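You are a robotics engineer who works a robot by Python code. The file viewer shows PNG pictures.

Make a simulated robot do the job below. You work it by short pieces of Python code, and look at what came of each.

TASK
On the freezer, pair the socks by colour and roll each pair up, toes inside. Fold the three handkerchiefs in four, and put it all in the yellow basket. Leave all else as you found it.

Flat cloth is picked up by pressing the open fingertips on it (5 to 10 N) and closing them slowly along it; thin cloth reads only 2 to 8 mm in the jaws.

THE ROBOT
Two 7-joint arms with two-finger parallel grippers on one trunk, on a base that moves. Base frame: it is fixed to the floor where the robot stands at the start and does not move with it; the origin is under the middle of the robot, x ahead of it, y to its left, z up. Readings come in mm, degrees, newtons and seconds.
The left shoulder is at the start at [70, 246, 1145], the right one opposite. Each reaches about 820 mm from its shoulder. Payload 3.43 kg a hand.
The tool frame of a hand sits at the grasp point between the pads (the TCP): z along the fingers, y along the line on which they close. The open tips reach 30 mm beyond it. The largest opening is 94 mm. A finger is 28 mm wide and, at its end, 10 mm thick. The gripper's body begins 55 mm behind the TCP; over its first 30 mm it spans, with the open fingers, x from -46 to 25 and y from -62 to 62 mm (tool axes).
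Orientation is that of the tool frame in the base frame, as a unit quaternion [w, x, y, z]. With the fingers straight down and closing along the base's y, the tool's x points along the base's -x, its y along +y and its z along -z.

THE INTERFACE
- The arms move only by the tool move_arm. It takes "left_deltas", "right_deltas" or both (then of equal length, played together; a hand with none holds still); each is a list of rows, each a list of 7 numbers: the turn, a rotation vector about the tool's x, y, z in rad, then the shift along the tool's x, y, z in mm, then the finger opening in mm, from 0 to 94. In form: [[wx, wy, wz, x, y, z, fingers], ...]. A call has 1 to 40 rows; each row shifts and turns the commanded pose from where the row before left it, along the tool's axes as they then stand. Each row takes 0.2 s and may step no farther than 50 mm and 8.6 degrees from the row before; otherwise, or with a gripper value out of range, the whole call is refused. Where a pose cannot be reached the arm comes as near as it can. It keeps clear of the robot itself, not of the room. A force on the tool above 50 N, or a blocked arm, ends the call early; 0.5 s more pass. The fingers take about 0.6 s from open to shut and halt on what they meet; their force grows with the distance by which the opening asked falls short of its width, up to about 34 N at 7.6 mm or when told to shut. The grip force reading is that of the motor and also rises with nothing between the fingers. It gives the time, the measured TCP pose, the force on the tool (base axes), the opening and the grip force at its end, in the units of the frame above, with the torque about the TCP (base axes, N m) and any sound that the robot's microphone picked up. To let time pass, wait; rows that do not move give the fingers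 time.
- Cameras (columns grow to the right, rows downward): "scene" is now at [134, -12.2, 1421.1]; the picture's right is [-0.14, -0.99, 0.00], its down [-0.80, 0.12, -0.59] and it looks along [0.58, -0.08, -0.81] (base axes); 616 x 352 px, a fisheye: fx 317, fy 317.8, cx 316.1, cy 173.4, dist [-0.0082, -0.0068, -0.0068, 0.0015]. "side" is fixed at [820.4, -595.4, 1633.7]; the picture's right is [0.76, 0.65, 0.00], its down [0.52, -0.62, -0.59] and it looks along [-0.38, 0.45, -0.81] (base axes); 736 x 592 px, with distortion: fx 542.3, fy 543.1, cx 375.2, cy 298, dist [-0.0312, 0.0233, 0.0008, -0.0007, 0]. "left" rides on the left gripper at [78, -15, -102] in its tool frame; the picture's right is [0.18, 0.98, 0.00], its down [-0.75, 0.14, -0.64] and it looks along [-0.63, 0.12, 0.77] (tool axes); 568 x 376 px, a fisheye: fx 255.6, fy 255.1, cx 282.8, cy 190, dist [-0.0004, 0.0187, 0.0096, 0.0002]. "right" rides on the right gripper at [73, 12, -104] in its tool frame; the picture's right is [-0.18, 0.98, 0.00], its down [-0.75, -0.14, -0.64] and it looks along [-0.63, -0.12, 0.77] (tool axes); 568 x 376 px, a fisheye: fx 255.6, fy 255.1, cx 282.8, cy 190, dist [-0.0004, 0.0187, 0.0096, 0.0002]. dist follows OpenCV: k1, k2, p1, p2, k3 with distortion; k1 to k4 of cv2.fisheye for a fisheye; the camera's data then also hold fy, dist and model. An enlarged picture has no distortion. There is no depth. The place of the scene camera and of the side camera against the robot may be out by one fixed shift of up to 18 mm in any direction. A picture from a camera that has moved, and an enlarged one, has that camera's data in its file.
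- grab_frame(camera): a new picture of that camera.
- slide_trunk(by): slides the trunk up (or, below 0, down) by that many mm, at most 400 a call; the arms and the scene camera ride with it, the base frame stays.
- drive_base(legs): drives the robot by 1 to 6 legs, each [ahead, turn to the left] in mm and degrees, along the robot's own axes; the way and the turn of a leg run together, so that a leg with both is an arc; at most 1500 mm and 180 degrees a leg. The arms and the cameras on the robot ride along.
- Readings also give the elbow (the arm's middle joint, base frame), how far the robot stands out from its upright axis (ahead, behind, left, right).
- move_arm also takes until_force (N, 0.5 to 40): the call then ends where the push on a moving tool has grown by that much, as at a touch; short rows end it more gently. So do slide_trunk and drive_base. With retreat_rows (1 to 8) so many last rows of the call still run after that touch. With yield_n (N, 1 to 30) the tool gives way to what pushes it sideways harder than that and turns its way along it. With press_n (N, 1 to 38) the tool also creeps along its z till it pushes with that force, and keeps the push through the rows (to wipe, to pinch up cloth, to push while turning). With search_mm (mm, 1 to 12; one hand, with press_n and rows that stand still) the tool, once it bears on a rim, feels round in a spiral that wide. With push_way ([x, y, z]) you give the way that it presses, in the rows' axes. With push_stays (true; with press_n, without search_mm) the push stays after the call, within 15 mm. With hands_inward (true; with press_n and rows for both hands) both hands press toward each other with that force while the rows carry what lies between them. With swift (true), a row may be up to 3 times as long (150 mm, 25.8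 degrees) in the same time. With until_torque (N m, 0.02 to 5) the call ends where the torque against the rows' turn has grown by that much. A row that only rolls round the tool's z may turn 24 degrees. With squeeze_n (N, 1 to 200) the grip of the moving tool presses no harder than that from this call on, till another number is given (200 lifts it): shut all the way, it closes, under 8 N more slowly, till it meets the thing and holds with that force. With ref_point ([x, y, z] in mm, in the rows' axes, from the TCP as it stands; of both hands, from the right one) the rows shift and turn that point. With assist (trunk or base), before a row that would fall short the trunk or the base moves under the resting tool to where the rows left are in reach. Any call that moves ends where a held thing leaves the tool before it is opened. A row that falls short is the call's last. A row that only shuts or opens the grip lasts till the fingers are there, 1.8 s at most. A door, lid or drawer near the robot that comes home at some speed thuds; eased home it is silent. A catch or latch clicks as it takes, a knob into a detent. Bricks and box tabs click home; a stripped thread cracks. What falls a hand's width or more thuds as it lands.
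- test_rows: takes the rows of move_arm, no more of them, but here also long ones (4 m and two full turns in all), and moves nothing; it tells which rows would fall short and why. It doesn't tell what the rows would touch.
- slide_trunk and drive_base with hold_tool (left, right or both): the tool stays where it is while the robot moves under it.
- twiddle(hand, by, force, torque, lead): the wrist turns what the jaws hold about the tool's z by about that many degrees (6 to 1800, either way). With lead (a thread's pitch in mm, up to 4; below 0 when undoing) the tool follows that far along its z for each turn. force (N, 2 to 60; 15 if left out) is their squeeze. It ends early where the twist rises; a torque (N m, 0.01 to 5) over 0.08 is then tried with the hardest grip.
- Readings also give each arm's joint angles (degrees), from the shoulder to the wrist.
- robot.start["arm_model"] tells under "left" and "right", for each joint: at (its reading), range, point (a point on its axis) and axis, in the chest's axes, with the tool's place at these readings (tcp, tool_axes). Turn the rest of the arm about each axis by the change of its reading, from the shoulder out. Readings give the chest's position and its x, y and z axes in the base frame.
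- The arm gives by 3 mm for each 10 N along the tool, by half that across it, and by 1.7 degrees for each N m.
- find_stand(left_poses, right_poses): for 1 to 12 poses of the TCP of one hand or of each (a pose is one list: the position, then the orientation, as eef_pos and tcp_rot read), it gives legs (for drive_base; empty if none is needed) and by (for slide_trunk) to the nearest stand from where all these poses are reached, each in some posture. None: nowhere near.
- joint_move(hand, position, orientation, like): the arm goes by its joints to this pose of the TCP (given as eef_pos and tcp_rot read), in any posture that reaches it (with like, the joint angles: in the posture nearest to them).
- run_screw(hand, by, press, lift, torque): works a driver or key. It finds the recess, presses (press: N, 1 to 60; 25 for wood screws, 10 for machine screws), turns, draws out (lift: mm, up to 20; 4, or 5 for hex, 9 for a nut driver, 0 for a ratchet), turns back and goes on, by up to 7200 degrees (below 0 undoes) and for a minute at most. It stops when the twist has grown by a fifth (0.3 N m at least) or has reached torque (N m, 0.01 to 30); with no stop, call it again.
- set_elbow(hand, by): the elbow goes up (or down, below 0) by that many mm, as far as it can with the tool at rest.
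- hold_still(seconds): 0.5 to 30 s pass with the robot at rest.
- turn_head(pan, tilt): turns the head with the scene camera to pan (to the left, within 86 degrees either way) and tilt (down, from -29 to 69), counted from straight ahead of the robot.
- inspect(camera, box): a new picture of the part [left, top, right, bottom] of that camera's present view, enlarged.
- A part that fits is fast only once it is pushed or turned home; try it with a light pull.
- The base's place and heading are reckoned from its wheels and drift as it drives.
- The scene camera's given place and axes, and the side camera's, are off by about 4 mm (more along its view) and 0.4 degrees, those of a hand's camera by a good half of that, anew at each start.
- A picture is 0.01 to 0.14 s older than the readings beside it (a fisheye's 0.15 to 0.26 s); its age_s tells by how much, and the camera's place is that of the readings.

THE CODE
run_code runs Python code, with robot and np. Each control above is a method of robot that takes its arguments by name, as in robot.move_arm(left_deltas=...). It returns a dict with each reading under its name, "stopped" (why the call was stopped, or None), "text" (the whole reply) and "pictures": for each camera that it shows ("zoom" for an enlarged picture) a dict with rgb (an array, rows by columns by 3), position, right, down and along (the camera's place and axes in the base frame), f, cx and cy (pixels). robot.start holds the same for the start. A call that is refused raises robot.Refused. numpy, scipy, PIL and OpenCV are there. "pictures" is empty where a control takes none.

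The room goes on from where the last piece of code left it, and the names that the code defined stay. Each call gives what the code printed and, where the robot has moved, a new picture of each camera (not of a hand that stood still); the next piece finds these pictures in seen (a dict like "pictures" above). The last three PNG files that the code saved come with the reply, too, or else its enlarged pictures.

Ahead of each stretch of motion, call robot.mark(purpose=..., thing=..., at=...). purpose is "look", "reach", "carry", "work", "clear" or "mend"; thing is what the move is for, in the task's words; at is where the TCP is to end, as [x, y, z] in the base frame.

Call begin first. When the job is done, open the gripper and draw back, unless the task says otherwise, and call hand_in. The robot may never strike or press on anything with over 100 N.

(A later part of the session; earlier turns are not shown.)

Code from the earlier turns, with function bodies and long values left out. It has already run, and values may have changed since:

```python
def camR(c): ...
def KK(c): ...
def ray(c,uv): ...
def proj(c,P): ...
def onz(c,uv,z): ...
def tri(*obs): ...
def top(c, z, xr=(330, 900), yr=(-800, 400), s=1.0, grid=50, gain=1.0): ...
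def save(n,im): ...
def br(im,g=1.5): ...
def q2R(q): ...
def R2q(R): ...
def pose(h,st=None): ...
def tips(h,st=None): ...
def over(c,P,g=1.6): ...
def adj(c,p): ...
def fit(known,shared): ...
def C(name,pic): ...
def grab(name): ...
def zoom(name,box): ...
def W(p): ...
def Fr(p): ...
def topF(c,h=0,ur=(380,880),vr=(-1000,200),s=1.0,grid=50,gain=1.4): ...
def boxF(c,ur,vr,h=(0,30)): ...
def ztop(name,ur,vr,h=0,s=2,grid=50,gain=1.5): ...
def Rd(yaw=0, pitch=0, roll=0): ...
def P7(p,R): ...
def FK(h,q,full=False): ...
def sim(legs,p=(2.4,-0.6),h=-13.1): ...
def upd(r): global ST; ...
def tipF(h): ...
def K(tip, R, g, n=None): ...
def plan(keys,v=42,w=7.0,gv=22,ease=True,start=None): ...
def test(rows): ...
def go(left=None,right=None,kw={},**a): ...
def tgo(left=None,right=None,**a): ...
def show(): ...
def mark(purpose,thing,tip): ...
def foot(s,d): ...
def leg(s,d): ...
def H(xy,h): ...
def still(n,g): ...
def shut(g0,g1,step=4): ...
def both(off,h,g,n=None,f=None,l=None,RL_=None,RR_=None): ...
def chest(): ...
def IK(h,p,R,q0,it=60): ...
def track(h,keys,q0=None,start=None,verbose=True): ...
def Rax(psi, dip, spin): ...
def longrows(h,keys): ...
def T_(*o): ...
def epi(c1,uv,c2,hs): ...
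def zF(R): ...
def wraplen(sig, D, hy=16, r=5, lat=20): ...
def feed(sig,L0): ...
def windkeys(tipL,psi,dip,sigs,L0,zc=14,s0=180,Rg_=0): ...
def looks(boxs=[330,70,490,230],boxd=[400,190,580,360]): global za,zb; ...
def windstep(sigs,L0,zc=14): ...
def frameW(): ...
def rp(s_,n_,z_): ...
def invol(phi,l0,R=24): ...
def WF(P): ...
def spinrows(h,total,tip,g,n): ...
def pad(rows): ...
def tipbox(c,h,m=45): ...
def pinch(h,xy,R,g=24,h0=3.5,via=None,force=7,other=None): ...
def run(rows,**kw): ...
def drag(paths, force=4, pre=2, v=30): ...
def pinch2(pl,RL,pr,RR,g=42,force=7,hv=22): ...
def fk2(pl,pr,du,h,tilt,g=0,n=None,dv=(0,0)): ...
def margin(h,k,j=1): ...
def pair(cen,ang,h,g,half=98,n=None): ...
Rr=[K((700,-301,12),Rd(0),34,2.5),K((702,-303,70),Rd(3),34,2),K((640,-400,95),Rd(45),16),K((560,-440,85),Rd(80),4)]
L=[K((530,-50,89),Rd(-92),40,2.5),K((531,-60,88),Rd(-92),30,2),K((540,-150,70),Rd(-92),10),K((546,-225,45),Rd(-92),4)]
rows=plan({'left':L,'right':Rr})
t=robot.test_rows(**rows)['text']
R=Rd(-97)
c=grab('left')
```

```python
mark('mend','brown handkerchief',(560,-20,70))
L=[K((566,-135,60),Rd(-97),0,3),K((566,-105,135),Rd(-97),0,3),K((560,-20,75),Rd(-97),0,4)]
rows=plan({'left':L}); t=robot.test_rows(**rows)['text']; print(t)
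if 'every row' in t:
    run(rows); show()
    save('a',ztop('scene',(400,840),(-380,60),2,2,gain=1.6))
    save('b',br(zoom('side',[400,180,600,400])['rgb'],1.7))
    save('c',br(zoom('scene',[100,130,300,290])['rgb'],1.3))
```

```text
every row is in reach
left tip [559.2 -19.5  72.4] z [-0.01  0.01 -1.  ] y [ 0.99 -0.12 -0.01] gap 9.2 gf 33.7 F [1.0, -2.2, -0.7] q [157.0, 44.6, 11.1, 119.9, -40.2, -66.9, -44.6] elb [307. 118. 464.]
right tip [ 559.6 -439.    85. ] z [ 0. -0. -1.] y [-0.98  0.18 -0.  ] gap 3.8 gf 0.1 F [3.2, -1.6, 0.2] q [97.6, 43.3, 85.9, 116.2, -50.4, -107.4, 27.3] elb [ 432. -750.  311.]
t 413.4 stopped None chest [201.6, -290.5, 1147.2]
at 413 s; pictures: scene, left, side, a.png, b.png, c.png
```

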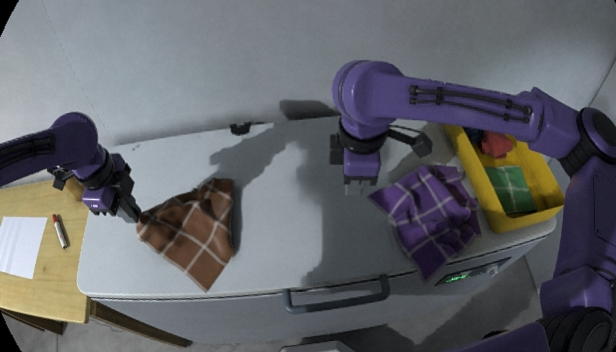

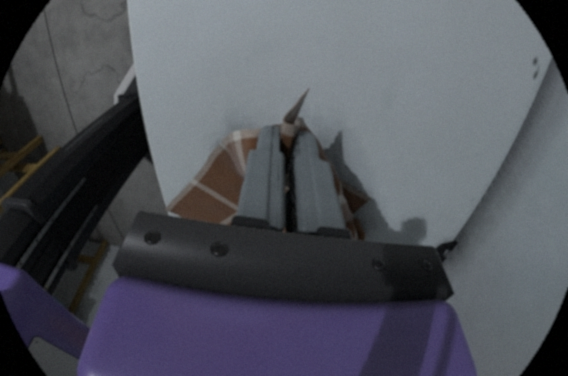

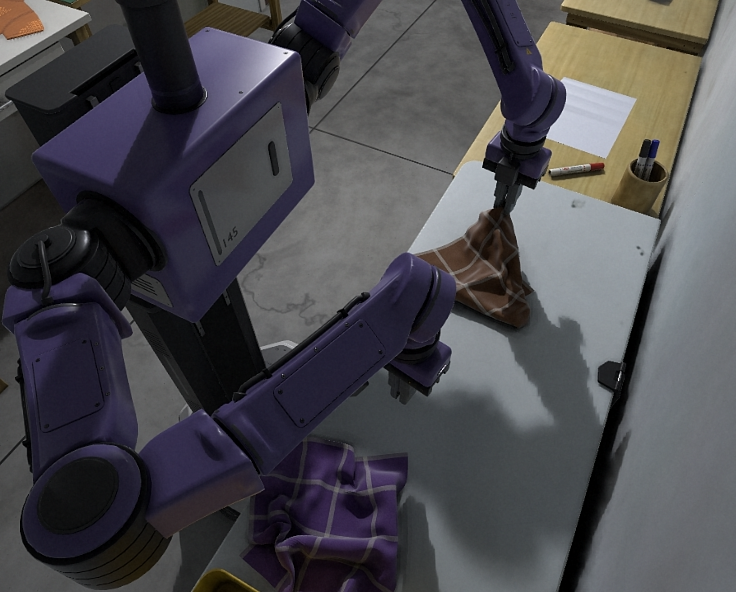

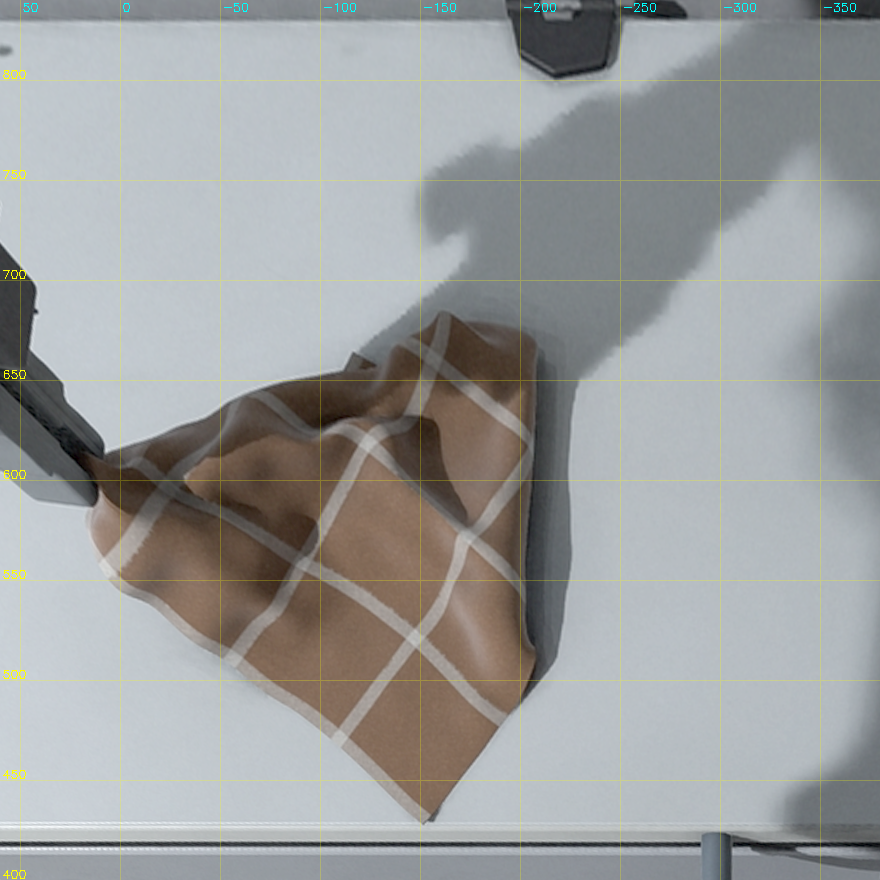

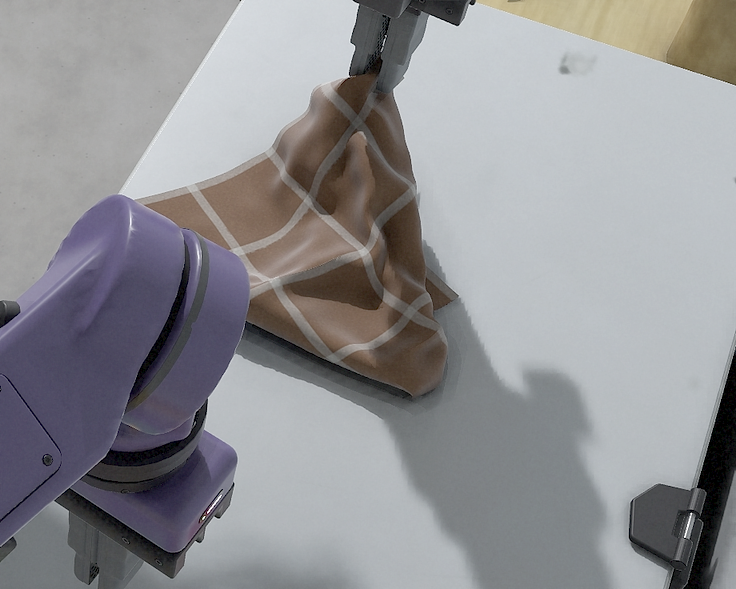

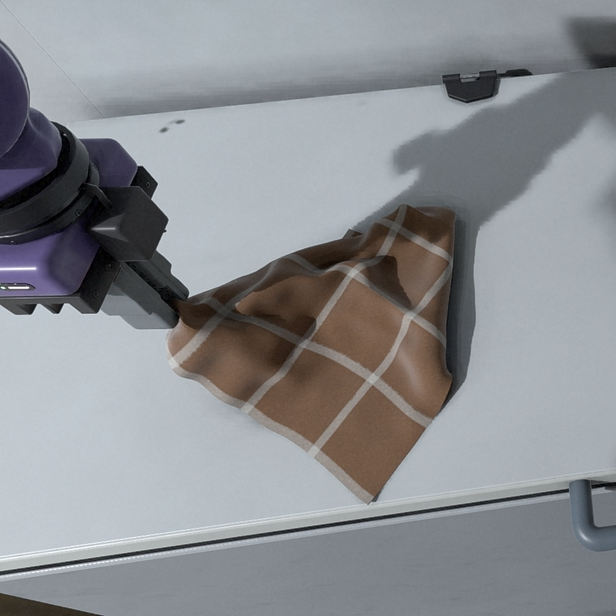

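```python
R=Rd(49)
Rr=[K((500,-240,60),Rd(58),40),K((479,-159,22),R,44),K((479,-158.5,4),R,44,2)]
L=[K((560,-17,72),Rd(-108,14),0),K((560,-15,70),Rd(-115,18),0),K((560,-15,70),Rd(-115,18),0,2)]
rows=plan({'left':L,'right':Rr}); t=robot.test_rows(**rows)['text']; print(t); track('right',Rr); track('left',L)
if 'every row' in t:
    mark('mend','brown handkerchief',(479,-158,2))
    r=run(rows); show()
    c=grab('right'); save('c',topF(c,1,(400,580),(-250,-70),4,grid=20,gain=1.6))
```

```text
every row is in reach
right [ 500. -240.   60.] [100.   6.  81. 100. -52. -97.  65.] err 0.0 elb [ 490. -572.  328.]
right [ 479. -159.   22.] [ 97. -11.  78.  85. -54. -93.  74.] err 0.0 elb [ 479. -488.  309.]
right [ 479. -158.    4.] [ 95. -12.  77.  84. -57. -91.  73.] err 0.0 elb [ 479. -486.  299.]
left [560. -17.  72.] [154.  58.  13. 113. -31. -75. -64.] err 0.0 elb [293. 160. 414.]
left [560. -15.  70.] [150.  60.  16. 110. -27. -80. -73.] err 0.0 elb [299. 164. 402.]
left [560. -15.  70.] [150.  60.  16. 110. -27. -80. -73.] err 0.0 elb [299. 164. 402.]
left tip [560.2 -15.5  69.8] z [-0.13 -0.28 -0.95] y [ 0.91 -0.42  0.  ] gap 9.2 gf 33.8 F [0.5, -1.8, 0.6] q [150.5, 59.7, 16.3, 109.7, -27.1, -79.3, -72.9] elb [299. 164. 402.]
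right tip [ 479.  -158.8    4.1] z [ 0.  0. -1.] y [-0.76  0.65  0.  ] gap 43.8 gf 0.1 F [2.1, -1.4, -0.3] q [95.8, -11.8, 76.2, 84.6, -56.1, -90.3, 72.7] elb [ 478. -485.  303.]
t 416.1 stopped None chest [201.7, -290.4, 1147.0]
at 416 s; pictures: scene, right, left, side, c.png
```

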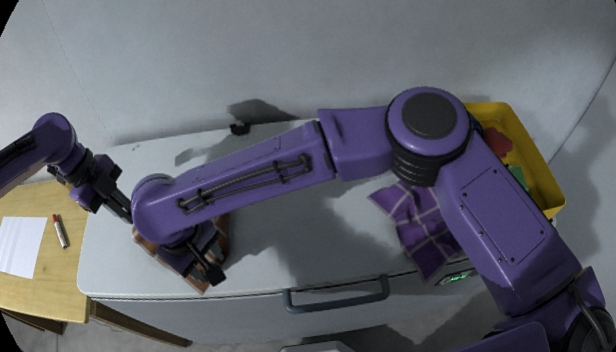

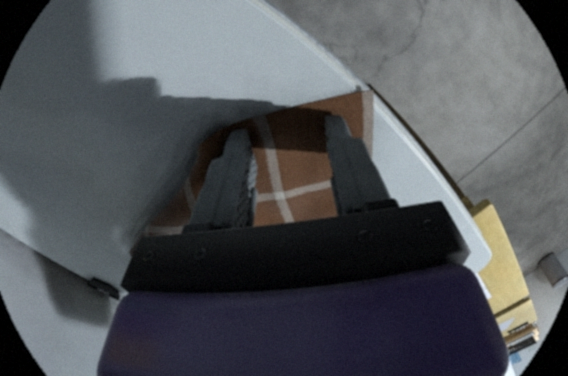

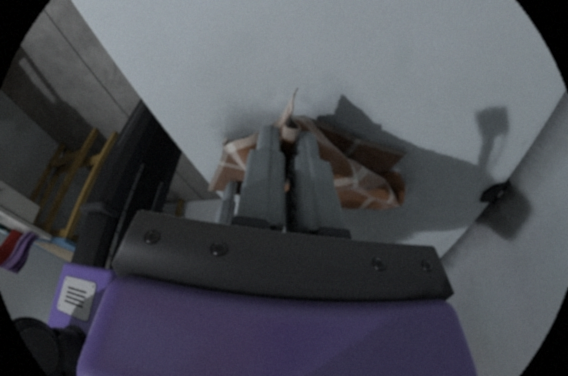

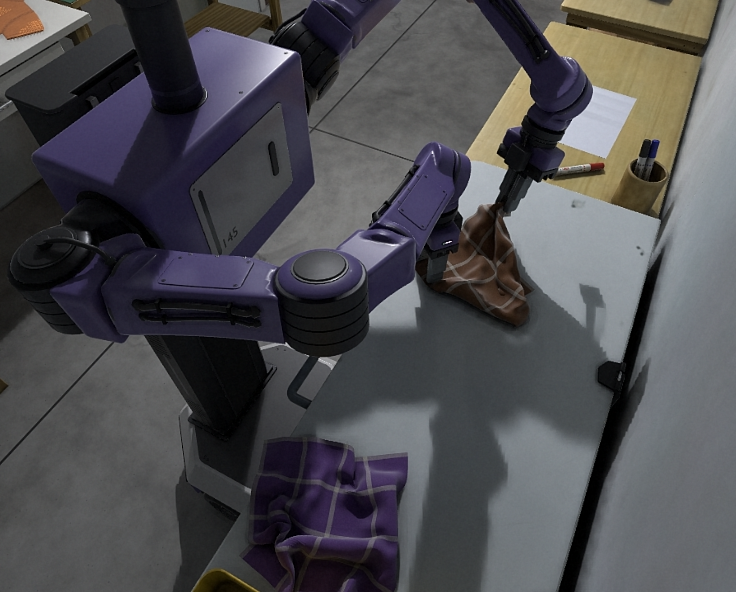

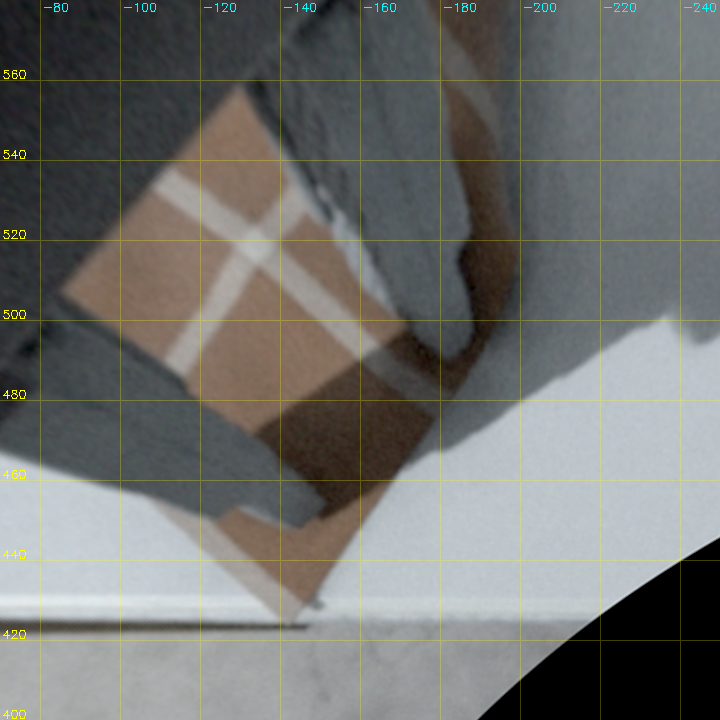

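```python
R=Rd(49)
go(right=[K((475,-154,8),R,44,1),K((471,-149.8,4),R,44,1.5)])
run({'right_deltas':still(3,44)+shut(44,0,3.5)+still(1,0)},press_n=7); show()
c=grab('right'); save('c',br(c['rgb'],1.5))
```

```text
left tip [559.9 -15.6  70. ] z [-0.13 -0.28 -0.95] y [ 0.91 -0.42  0.  ] gap 9.2 gf 33.9 F [0.5, -1.1, 0.1] q [150.2, 59.7, 16.3, 109.7, -27.3, -78.9, -73.0] elb [300. 165. 403.]
right tip [ 471.  -149.2    1.5] z [ 0.  0. -1.] y [-0.75  0.66 -0.  ] gap 1.9 gf 34.0 F [2.2, -1.2, 6.3] q [94.8, -13.8, 76.3, 83.3, -56.8, -90.4, 73.9] elb [ 476. -476.  300.]
t 421.0 stopped None chest [201.2, -290.5, 1149.0]
at 421 s; pictures: scene, right, side, c.png
```

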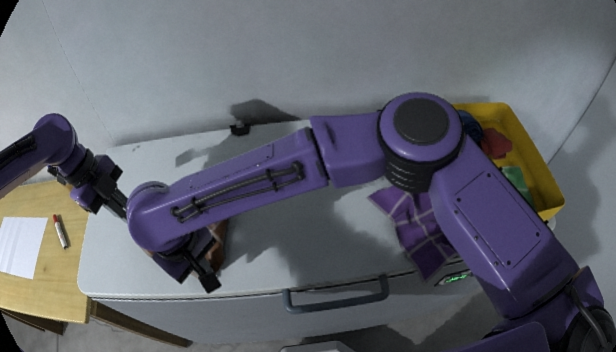

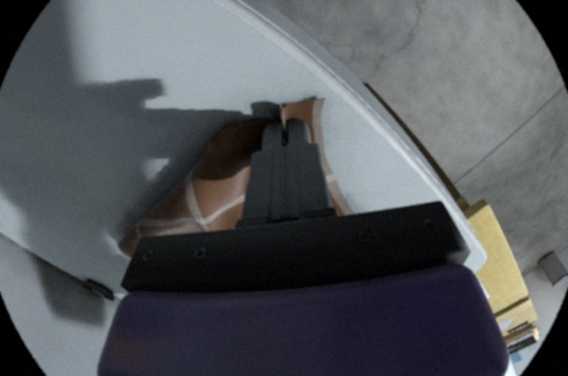

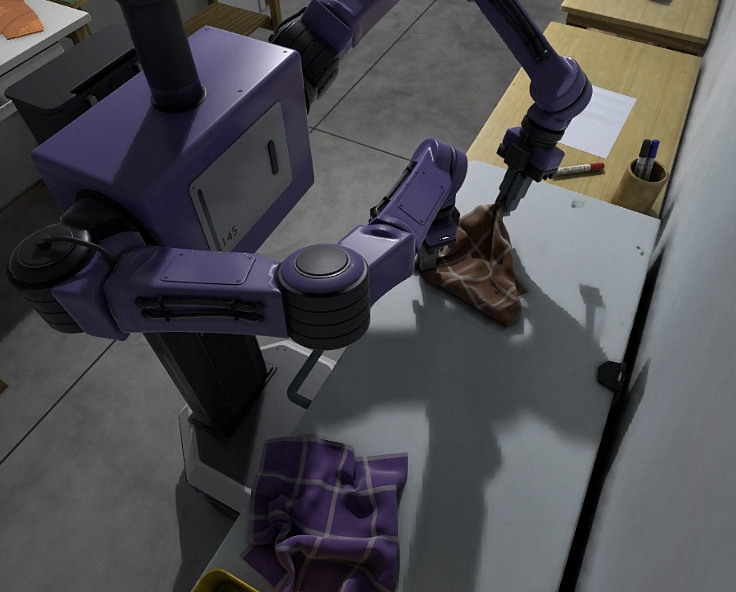

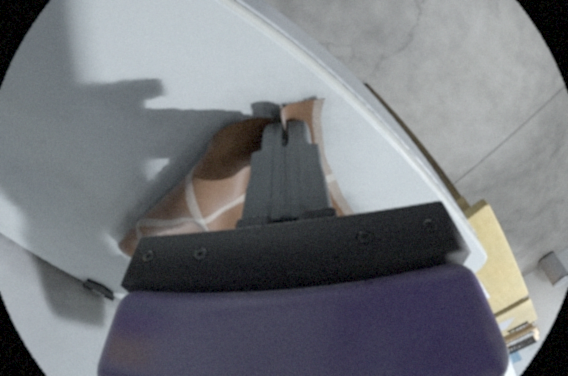

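```python
a=pair((570,-150),17,165,0,half=96,n=4);b=pair((680,-255),2,240,0,half=99,n=5)
L=[K((562,-15,95),Rd(-114,12),0,3),a[0],b[0]];Rr=[K((482,-180,75),Rd(58),0,3),a[1],b[1]]
rows=plan({'left':L,'right':Rr}); t=robot.test_rows(**rows)['text']; print(t); track('right',Rr); track('left',L)
if 'every row' in t:
    mark('mend','brown handkerchief',(677,-354,240))
    run(rows); show()
    save('a',br(zoom('scene',[150,50,370,240])['rgb'],1.3))
    save('b',br(zoom('side',[420,170,660,420])['rgb'],1.7))
```

```text
every row is in reach
right [ 482. -180.   75.] [101.  -6.  83.  90. -49. -98.  67.] err 0.0 elb [ 482. -513.  336.]
right [ 542. -242.  165.] [ 106.    6.   90.   89.  -37. -113.   48.] err 0.0 elb [ 482. -572.  365.]
right [ 677. -354.  240.] [ 106.   13.   96.   68.  -30. -133.   18.] err 0.0 elb [ 478. -609.  369.]
left [562. -15.  95.] [156.  56.  15. 113. -29. -80. -67.] err 0.0 elb [292. 156. 424.]
left [598. -58. 165.] [157.  38.  23. 109. -24. -81. -52.] err 0.0 elb [315.  90. 489.]
left [ 683. -156.  240.] [145.  16.  32.  79.  -2. -94. -37.] err 0.0 elb [380. -18. 503.]
left tip [ 683.3 -156.8  240.5] z [-0. -0. -1.] y [ 1.   -0.04 -0.  ] gap 9.2 gf 33.9 F [0.5, -1.2, -0.7] q [145.9, 15.1, 31.5, 78.7, -1.0, -93.6, -37.5] elb [379. -20. 503.]
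right tip [ 677.1 -354.2  237.4] z [ 0.  0. -1.] y [-1.    0.03 -0.  ] gap 1.9 gf 34.2 F [3.2, -1.6, -0.4] q [106.0, 13.3, 96.5, 68.1, -30.4, -132.4, 18.0] elb [ 479. -610.  365.]
t 424.2 stopped None chest [201.5, -290.3, 1147.3]
at 426 s; pictures: scene, right, left, side, a.png, b.png
```

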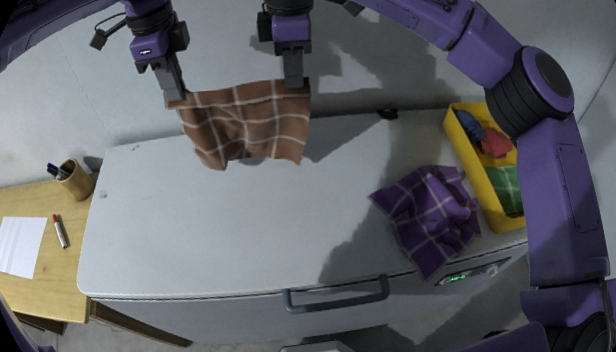

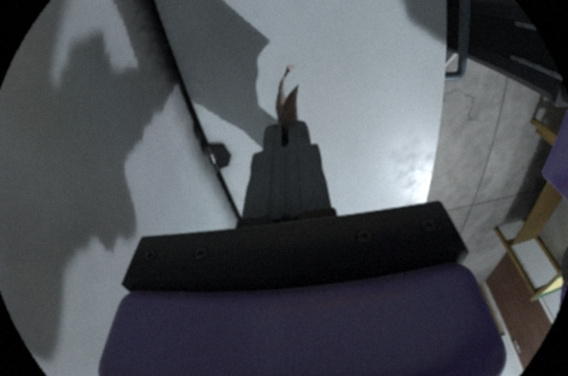

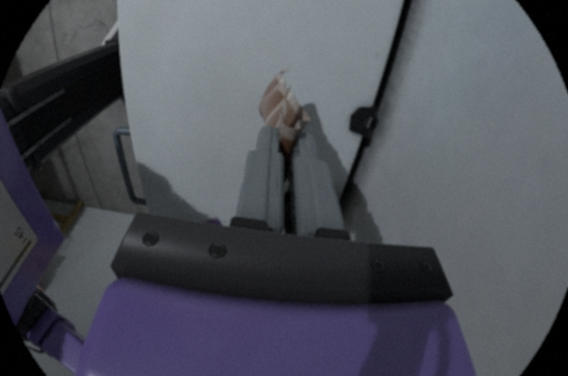

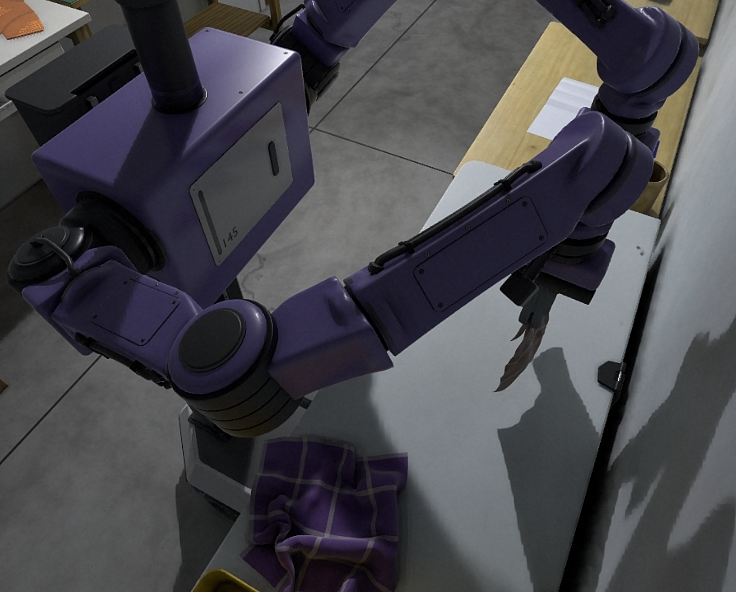

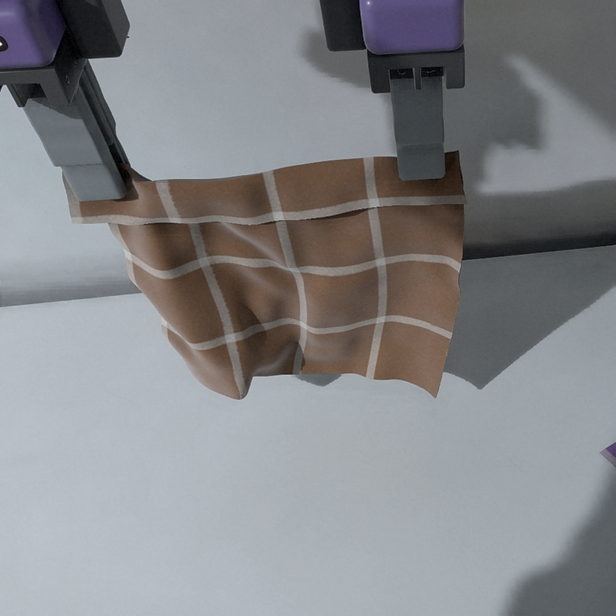

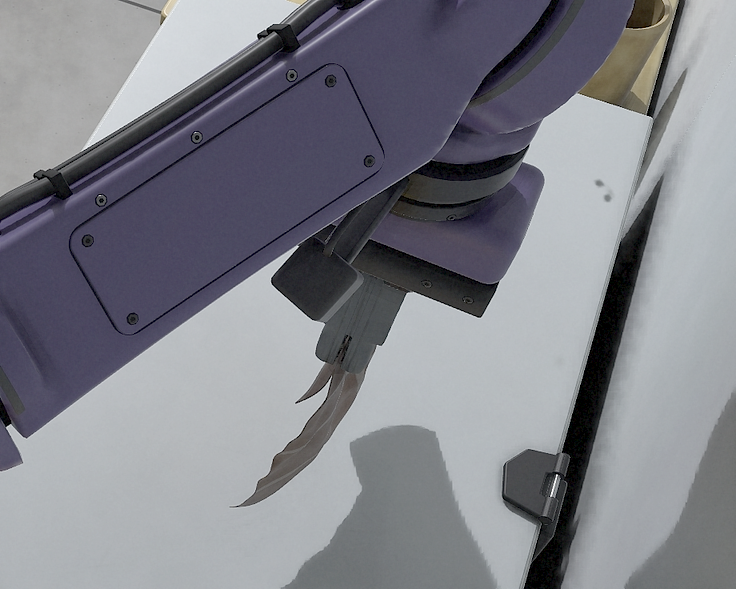

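```python
ks=[pair((705,-262),2,207,0,99,n=2.5),pair((660,-266),2,165,0,99,n=2.5),pair((560,-272),1,80,0,99,n=4),pair((478,-275),0,32,0,99,n=4),pair((486,-275),0,6,0,99,n=3)]
L=[k[0] for k in ks];Rr=[k[1] for k in ks]
rows=plan({'left':L,'right':Rr}); t=robot.test_rows(**rows)['text']; print(t); track('right',Rr); track('left',L)
if 'every row' in t:
    mark('mend','brown handkerchief',(486,-374,6))
    run(rows); show()
    save('a',ztop('scene',(400,780),(-480,-80),2,2,gain=1.6))
    save('b',ztop('side',(400,780),(-480,-80),2,2,gain=2))
```

```text
every row is in reach
right [ 702. -361.  207.] [ 102.   12.   97.   64.  -37. -131.   13.] err 0.0 elb [ 485. -604.  345.]
right [ 657. -365.  165.] [  98.   20.   96.   82.  -40. -124.   19.] err 0.0 elb [ 481. -645.  324.]
right [ 558. -371.   80.] [  89.   30.   93.  109.  -52. -114.   28.] err 0.0 elb [ 467. -694.  282.]
right [ 478. -374.   32.] [  85.   34.   89.  125.  -61. -109.   37.] err 0.0 elb [ 459. -709.  258.]
right [ 486. -374.    6.] [  81.   34.   88.  123.  -66. -107.   34.] err 0.001 elb [ 457. -708.  241.]
left [ 708. -163.  207.] [139.  13.  31.  74.  -3. -91. -39.] err 0.0 elb [404. -32. 483.]
left [ 663. -167.  165.] [144.  16.  30.  90. -10. -78. -39.] err 0.0 elb [385. -16. 497.]
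left [ 562. -173.   80.] [150.  17.  25. 118. -23. -54. -33.] err 0.0 elb [361.  -9. 513.]
left [ 478. -176.   32.] [154.  12.  23. 135. -32. -36. -27.] err 0.0 elb [349. -33. 527.]
left [ 486. -176.    6.] [149.   9.  22. 133. -36. -31. -27.] err 0.002 elb [372. -48. 515.]
left tip [ 485.9 -175.2    5.5] z [ 0.  0. -1.] y [1.   0.01 0.  ] gap 9.2 gf 33.4 F [0.5, -1.7, -0.2] q [148.9, 9.2, 22.0, 133.0, -36.5, -31.7, -25.9] elb [371. -46. 513.]
right tip [ 485.4 -374.4    7.2] z [-0. -0. -1.] y [-1. -0.  0.] gap 1.9 gf 34.1 F [3.4, -1.4, 0.4] q [81.3, 33.6, 88.2, 123.2, -65.4, -107.4, 34.4] elb [ 457. -708.  241.]
t 431.4 stopped None chest [201.7, -290.5, 1146.2]
at 431 s; pictures: scene, right, left, side, a.png, b.png
```

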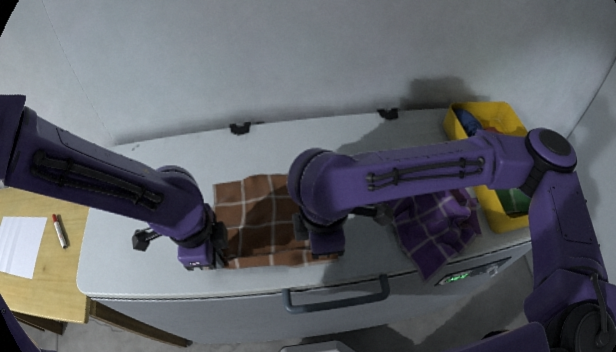

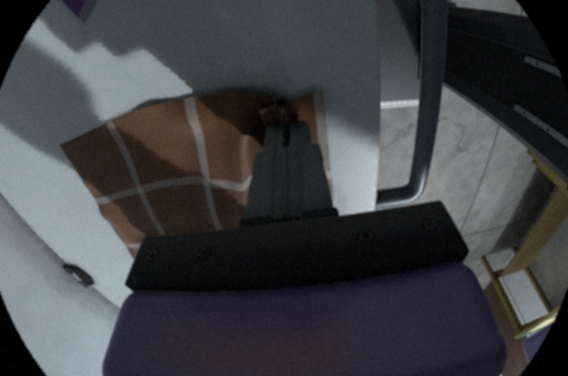

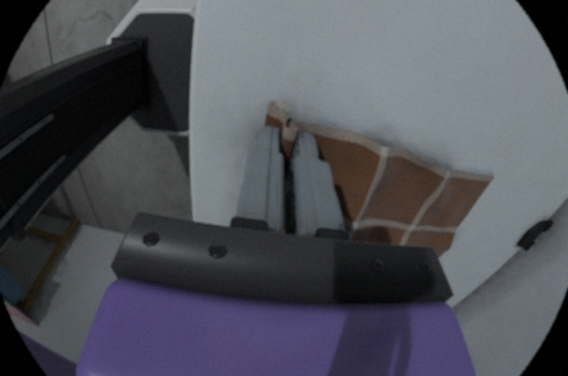

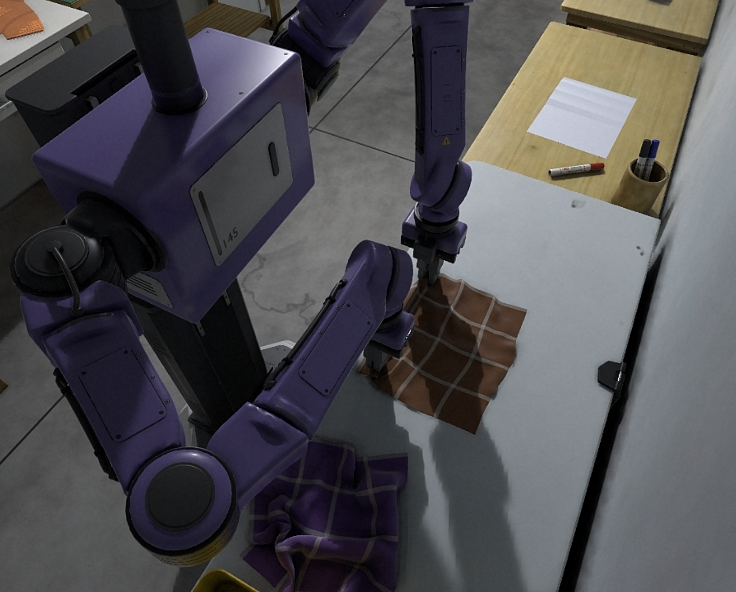

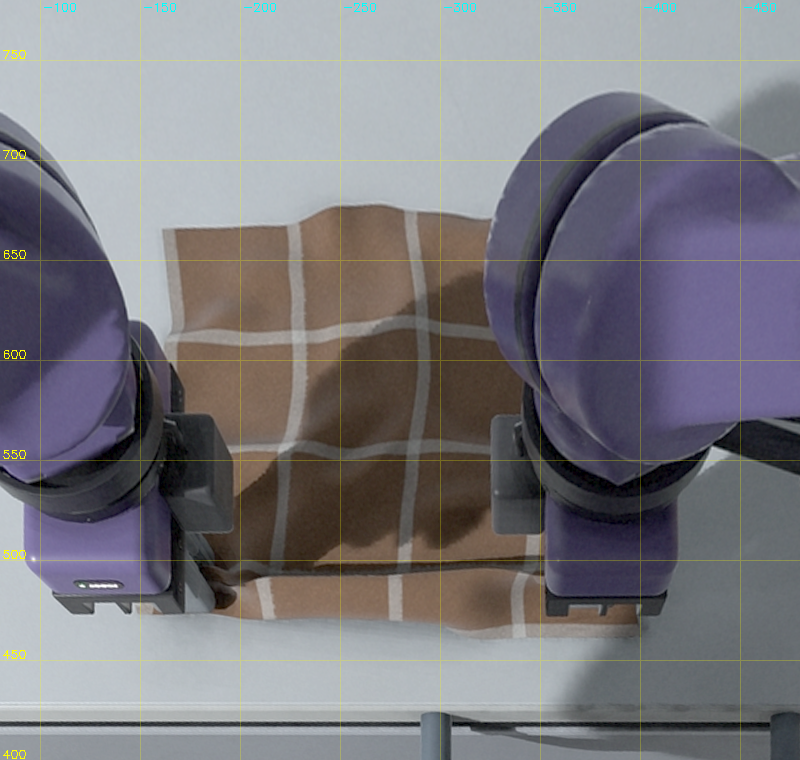

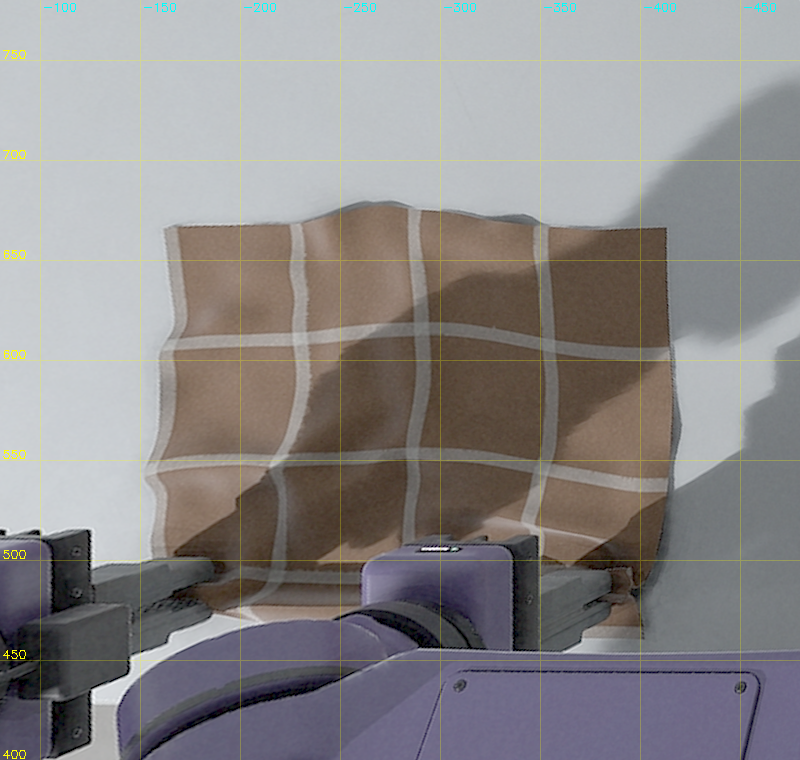

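```python
ks=[pair((489,-275),0,30,0,99,n=2.5),pair((506,-275),0,21,0,99,n=2),pair((524,-275),0,7,0,99,n=2.5)]
mark('mend','brown handkerchief',(524,-374,7))
go(left=[k[0] for k in ks],right=[k[1] for k in ks]); show()
save('a',ztop('scene',(400,780),(-480,-80),2,2,gain=1.6))
save('b',br(zoom('left',[200,60,380,200])['rgb'],1.5))
save('c',br(zoom('right',[200,60,380,200])['rgb'],1.9))
```

```text
left tip [ 524.5 -175.6    7.4] z [ 0.  0. -1.] y [ 1.   -0.01  0.  ] gap 9.2 gf 34.0 F [0.6, -1.6, 0.1] q [144.4, 10.7, 22.2, 125.0, -34.4, -36.6, -29.1] elb [388. -38. 502.]
right tip [ 523.9 -374.1    7.5] z [-0. -0. -1.] y [-1. -0.  0.] gap 1.9 gf 33.9 F [3.8, -1.3, 0.9] q [80.4, 32.4, 89.6, 115.8, -65.3, -107.6, 28.2] elb [ 460. -703.  241.]
t 433.5 stopped None chest [201.5, -290.5, 1149.7]
at 434 s; pictures: scene, right, left, side, a.png, b.png, c.png
```

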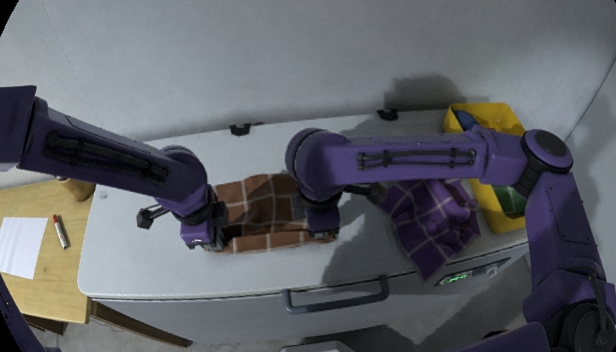

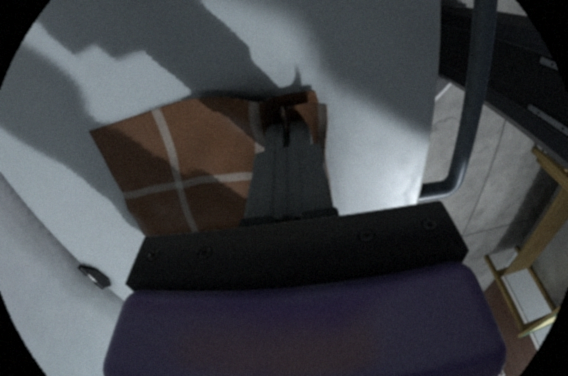

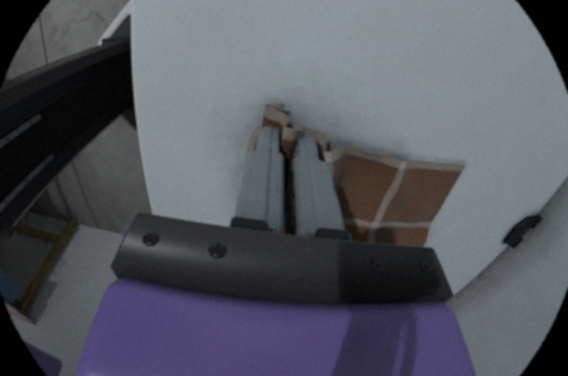

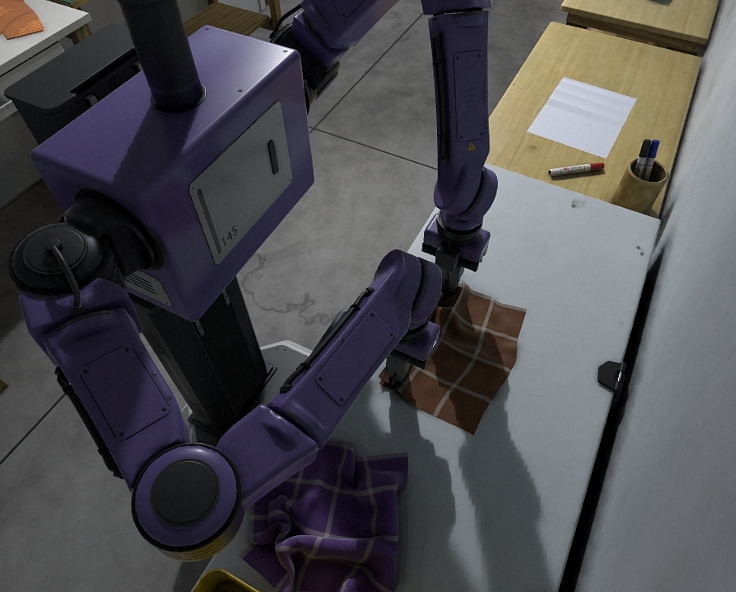

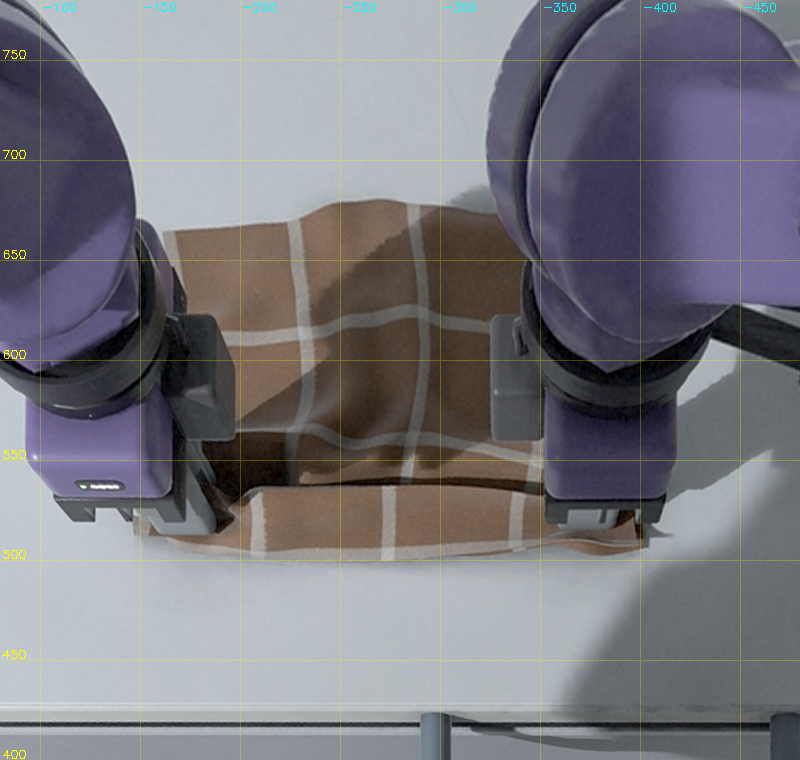

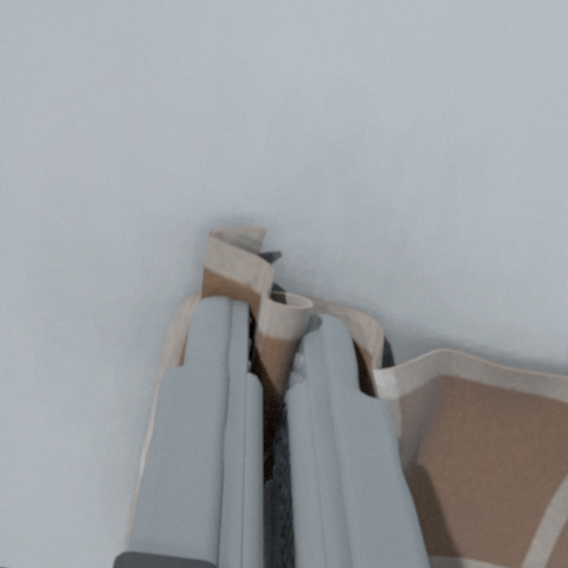

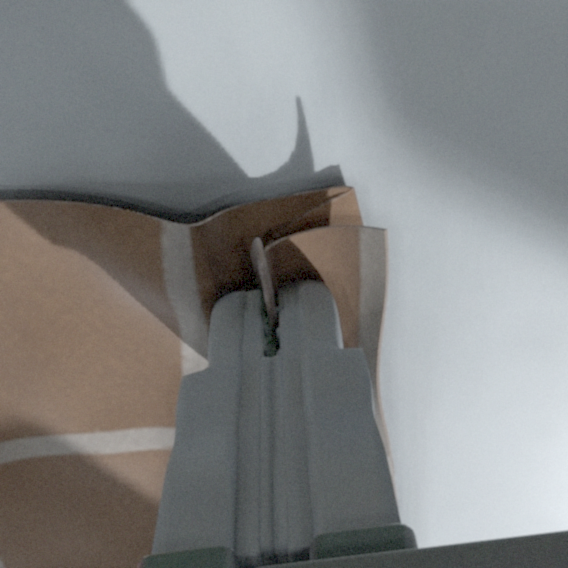

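```python
mark('mend','brown handkerchief',(478,-374,5))
ks=[pair((478,-275),0,5.5,0,99,n=5)]
go(left=[k[0] for k in ks],right=[k[1] for k in ks])
mark('clear','brown handkerchief',(500,-385,55))
ks=[pair((478,-275),0,4,42,99,n=4),pair((474,-275),0,30,44,101,n=2),pair((500,-280),0,58,44,112,n=2)]
go(left=[k[0] for k in ks],right=[k[1] for k in ks]); show()
save('a',ztop('scene',(400,780),(-480,-80),2,2,gain=1.6))
c=grab('left');save('b',br(c['rgb'],1.5))
c=grab('right');save('c',br(c['rgb'],1.8))
```

```text
left tip [ 500.1 -168.    57.6] z [-0.  0. -1.] y [ 1. -0. -0.] gap 44.2 gf 0.0 F [0.4, -1.9, -0.6] q [155.4, 16.9, 23.5, 131.5, -29.4, -44.8, -28.5] elb [341.  -8. 526.]
right tip [ 499.7 -392.5   57.9] z [ 0.  0. -1.] y [-1. -0.  0.] gap 44.1 gf 0.0 F [3.7, -1.2, 0.5] q [88.0, 37.3, 91.1, 123.8, -55.5, -110.6, 32.7] elb [ 451. -725.  274.]
t 438.2 stopped None chest [201.7, -290.5, 1147.1]
at 438 s; pictures: scene, right, left, side, a.png, b.png, c.png
```

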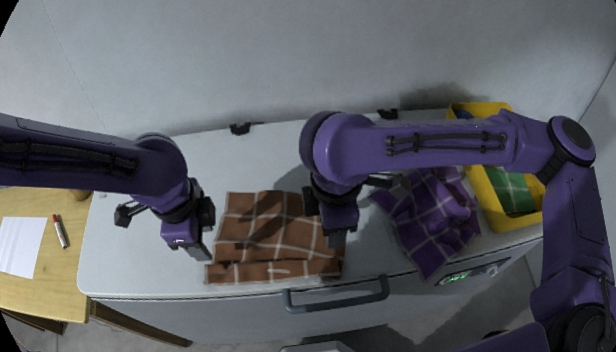

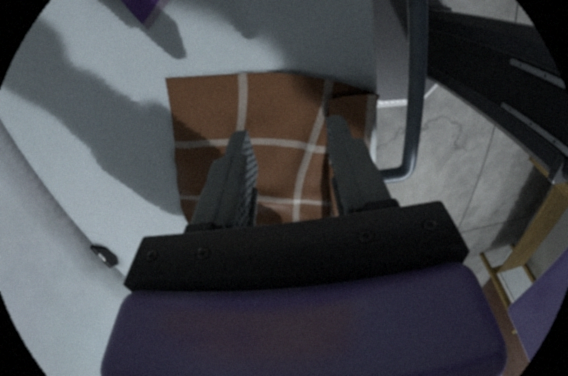

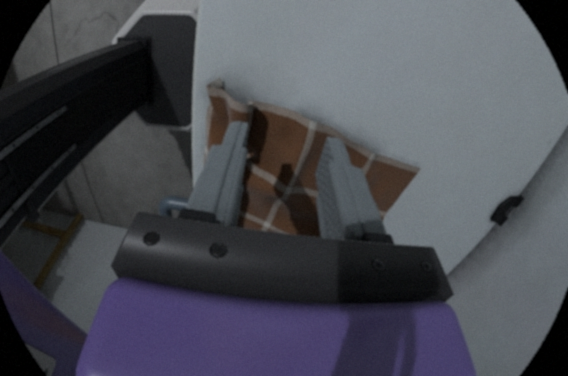

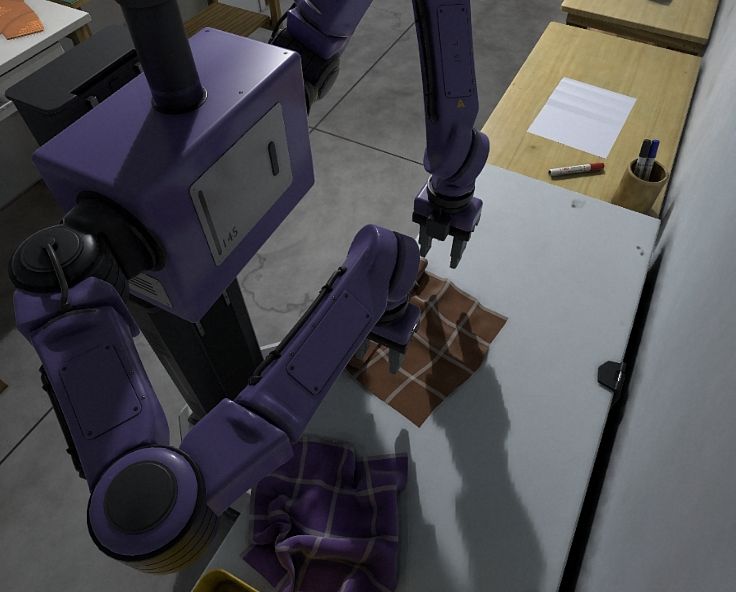

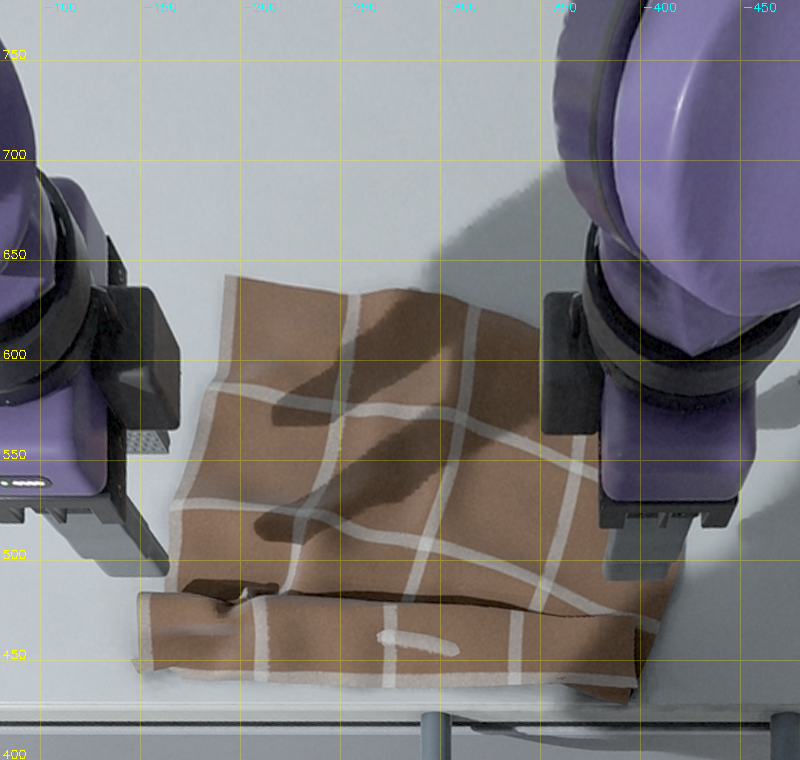

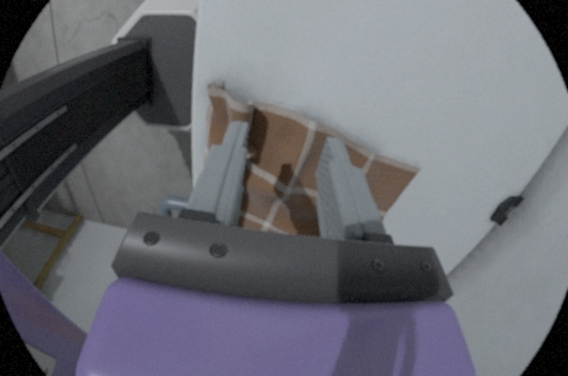

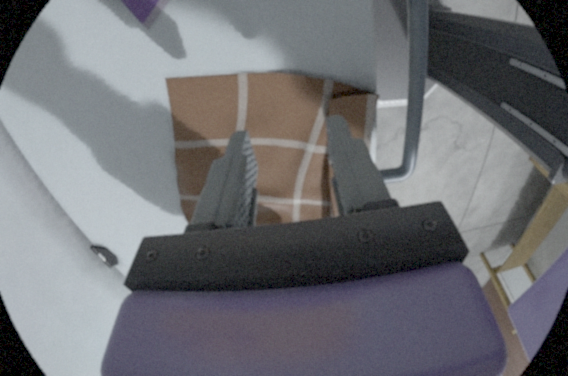

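```python
save('b',ztop('side',(400,780),(-480,-80),2,2,gain=2))
c=grab('right'); save('c',topF(c,2,(400,780),(-480,-80),2,gain=1.8))
a=pair((578,-306),11,24,44,97);b=pair((578,-306),11,4.5,44,97,n=2)
c1=pair((560,-175),3,2,44,97);c2=pair((493,-140),0,2,44,97)
L=[a[0],b[0],c1[0],c2[0]];Rr=[a[1],b[1],c1[1],c2[1]]
rows=plan({'left':L,'right':Rr}); print(robot.test_rows(**rows)['text']); track('right',Rr); track('left',L)
```

```text
every row is in reach
right [ 559. -401.   24.] [  84.   36.   90.  112.  -62. -108.   32.] err 0.0 elb [ 453. -720.  255.]
right [ 559. -401.    4.] [  81.   36.   90.  112.  -65. -106.   31.] err 0.0 elb [ 452. -719.  244.]
right [ 555. -272.    2.] [  81.   11.   89.   94.  -65. -107.   31.] err 0.0 elb [ 489. -601.  238.]
right [ 493. -237.    2.] [  82.    6.   87.  100.  -65. -106.   38.] err 0.0 elb [ 490. -572.  240.]
left [ 597. -211.   24.] [136.  12.  30. 107. -30. -51. -38.] err 0.0 elb [418. -36. 469.]
left [ 597. -211.    4.] [133.  11.  29. 107. -32. -49. -38.] err 0.0 elb [427. -42. 460.]
left [565. -78.   2.] [143.  26.  13. 119. -40. -44. -43.] err 0.0 elb [380.  41. 475.]
left [493. -43.   2.] [155.  29.   0. 134. -48. -36. -41.] err 0.0 elb [334.  58. 500.]
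at 438 s; pictures: scene, side, b.png, c.png
```

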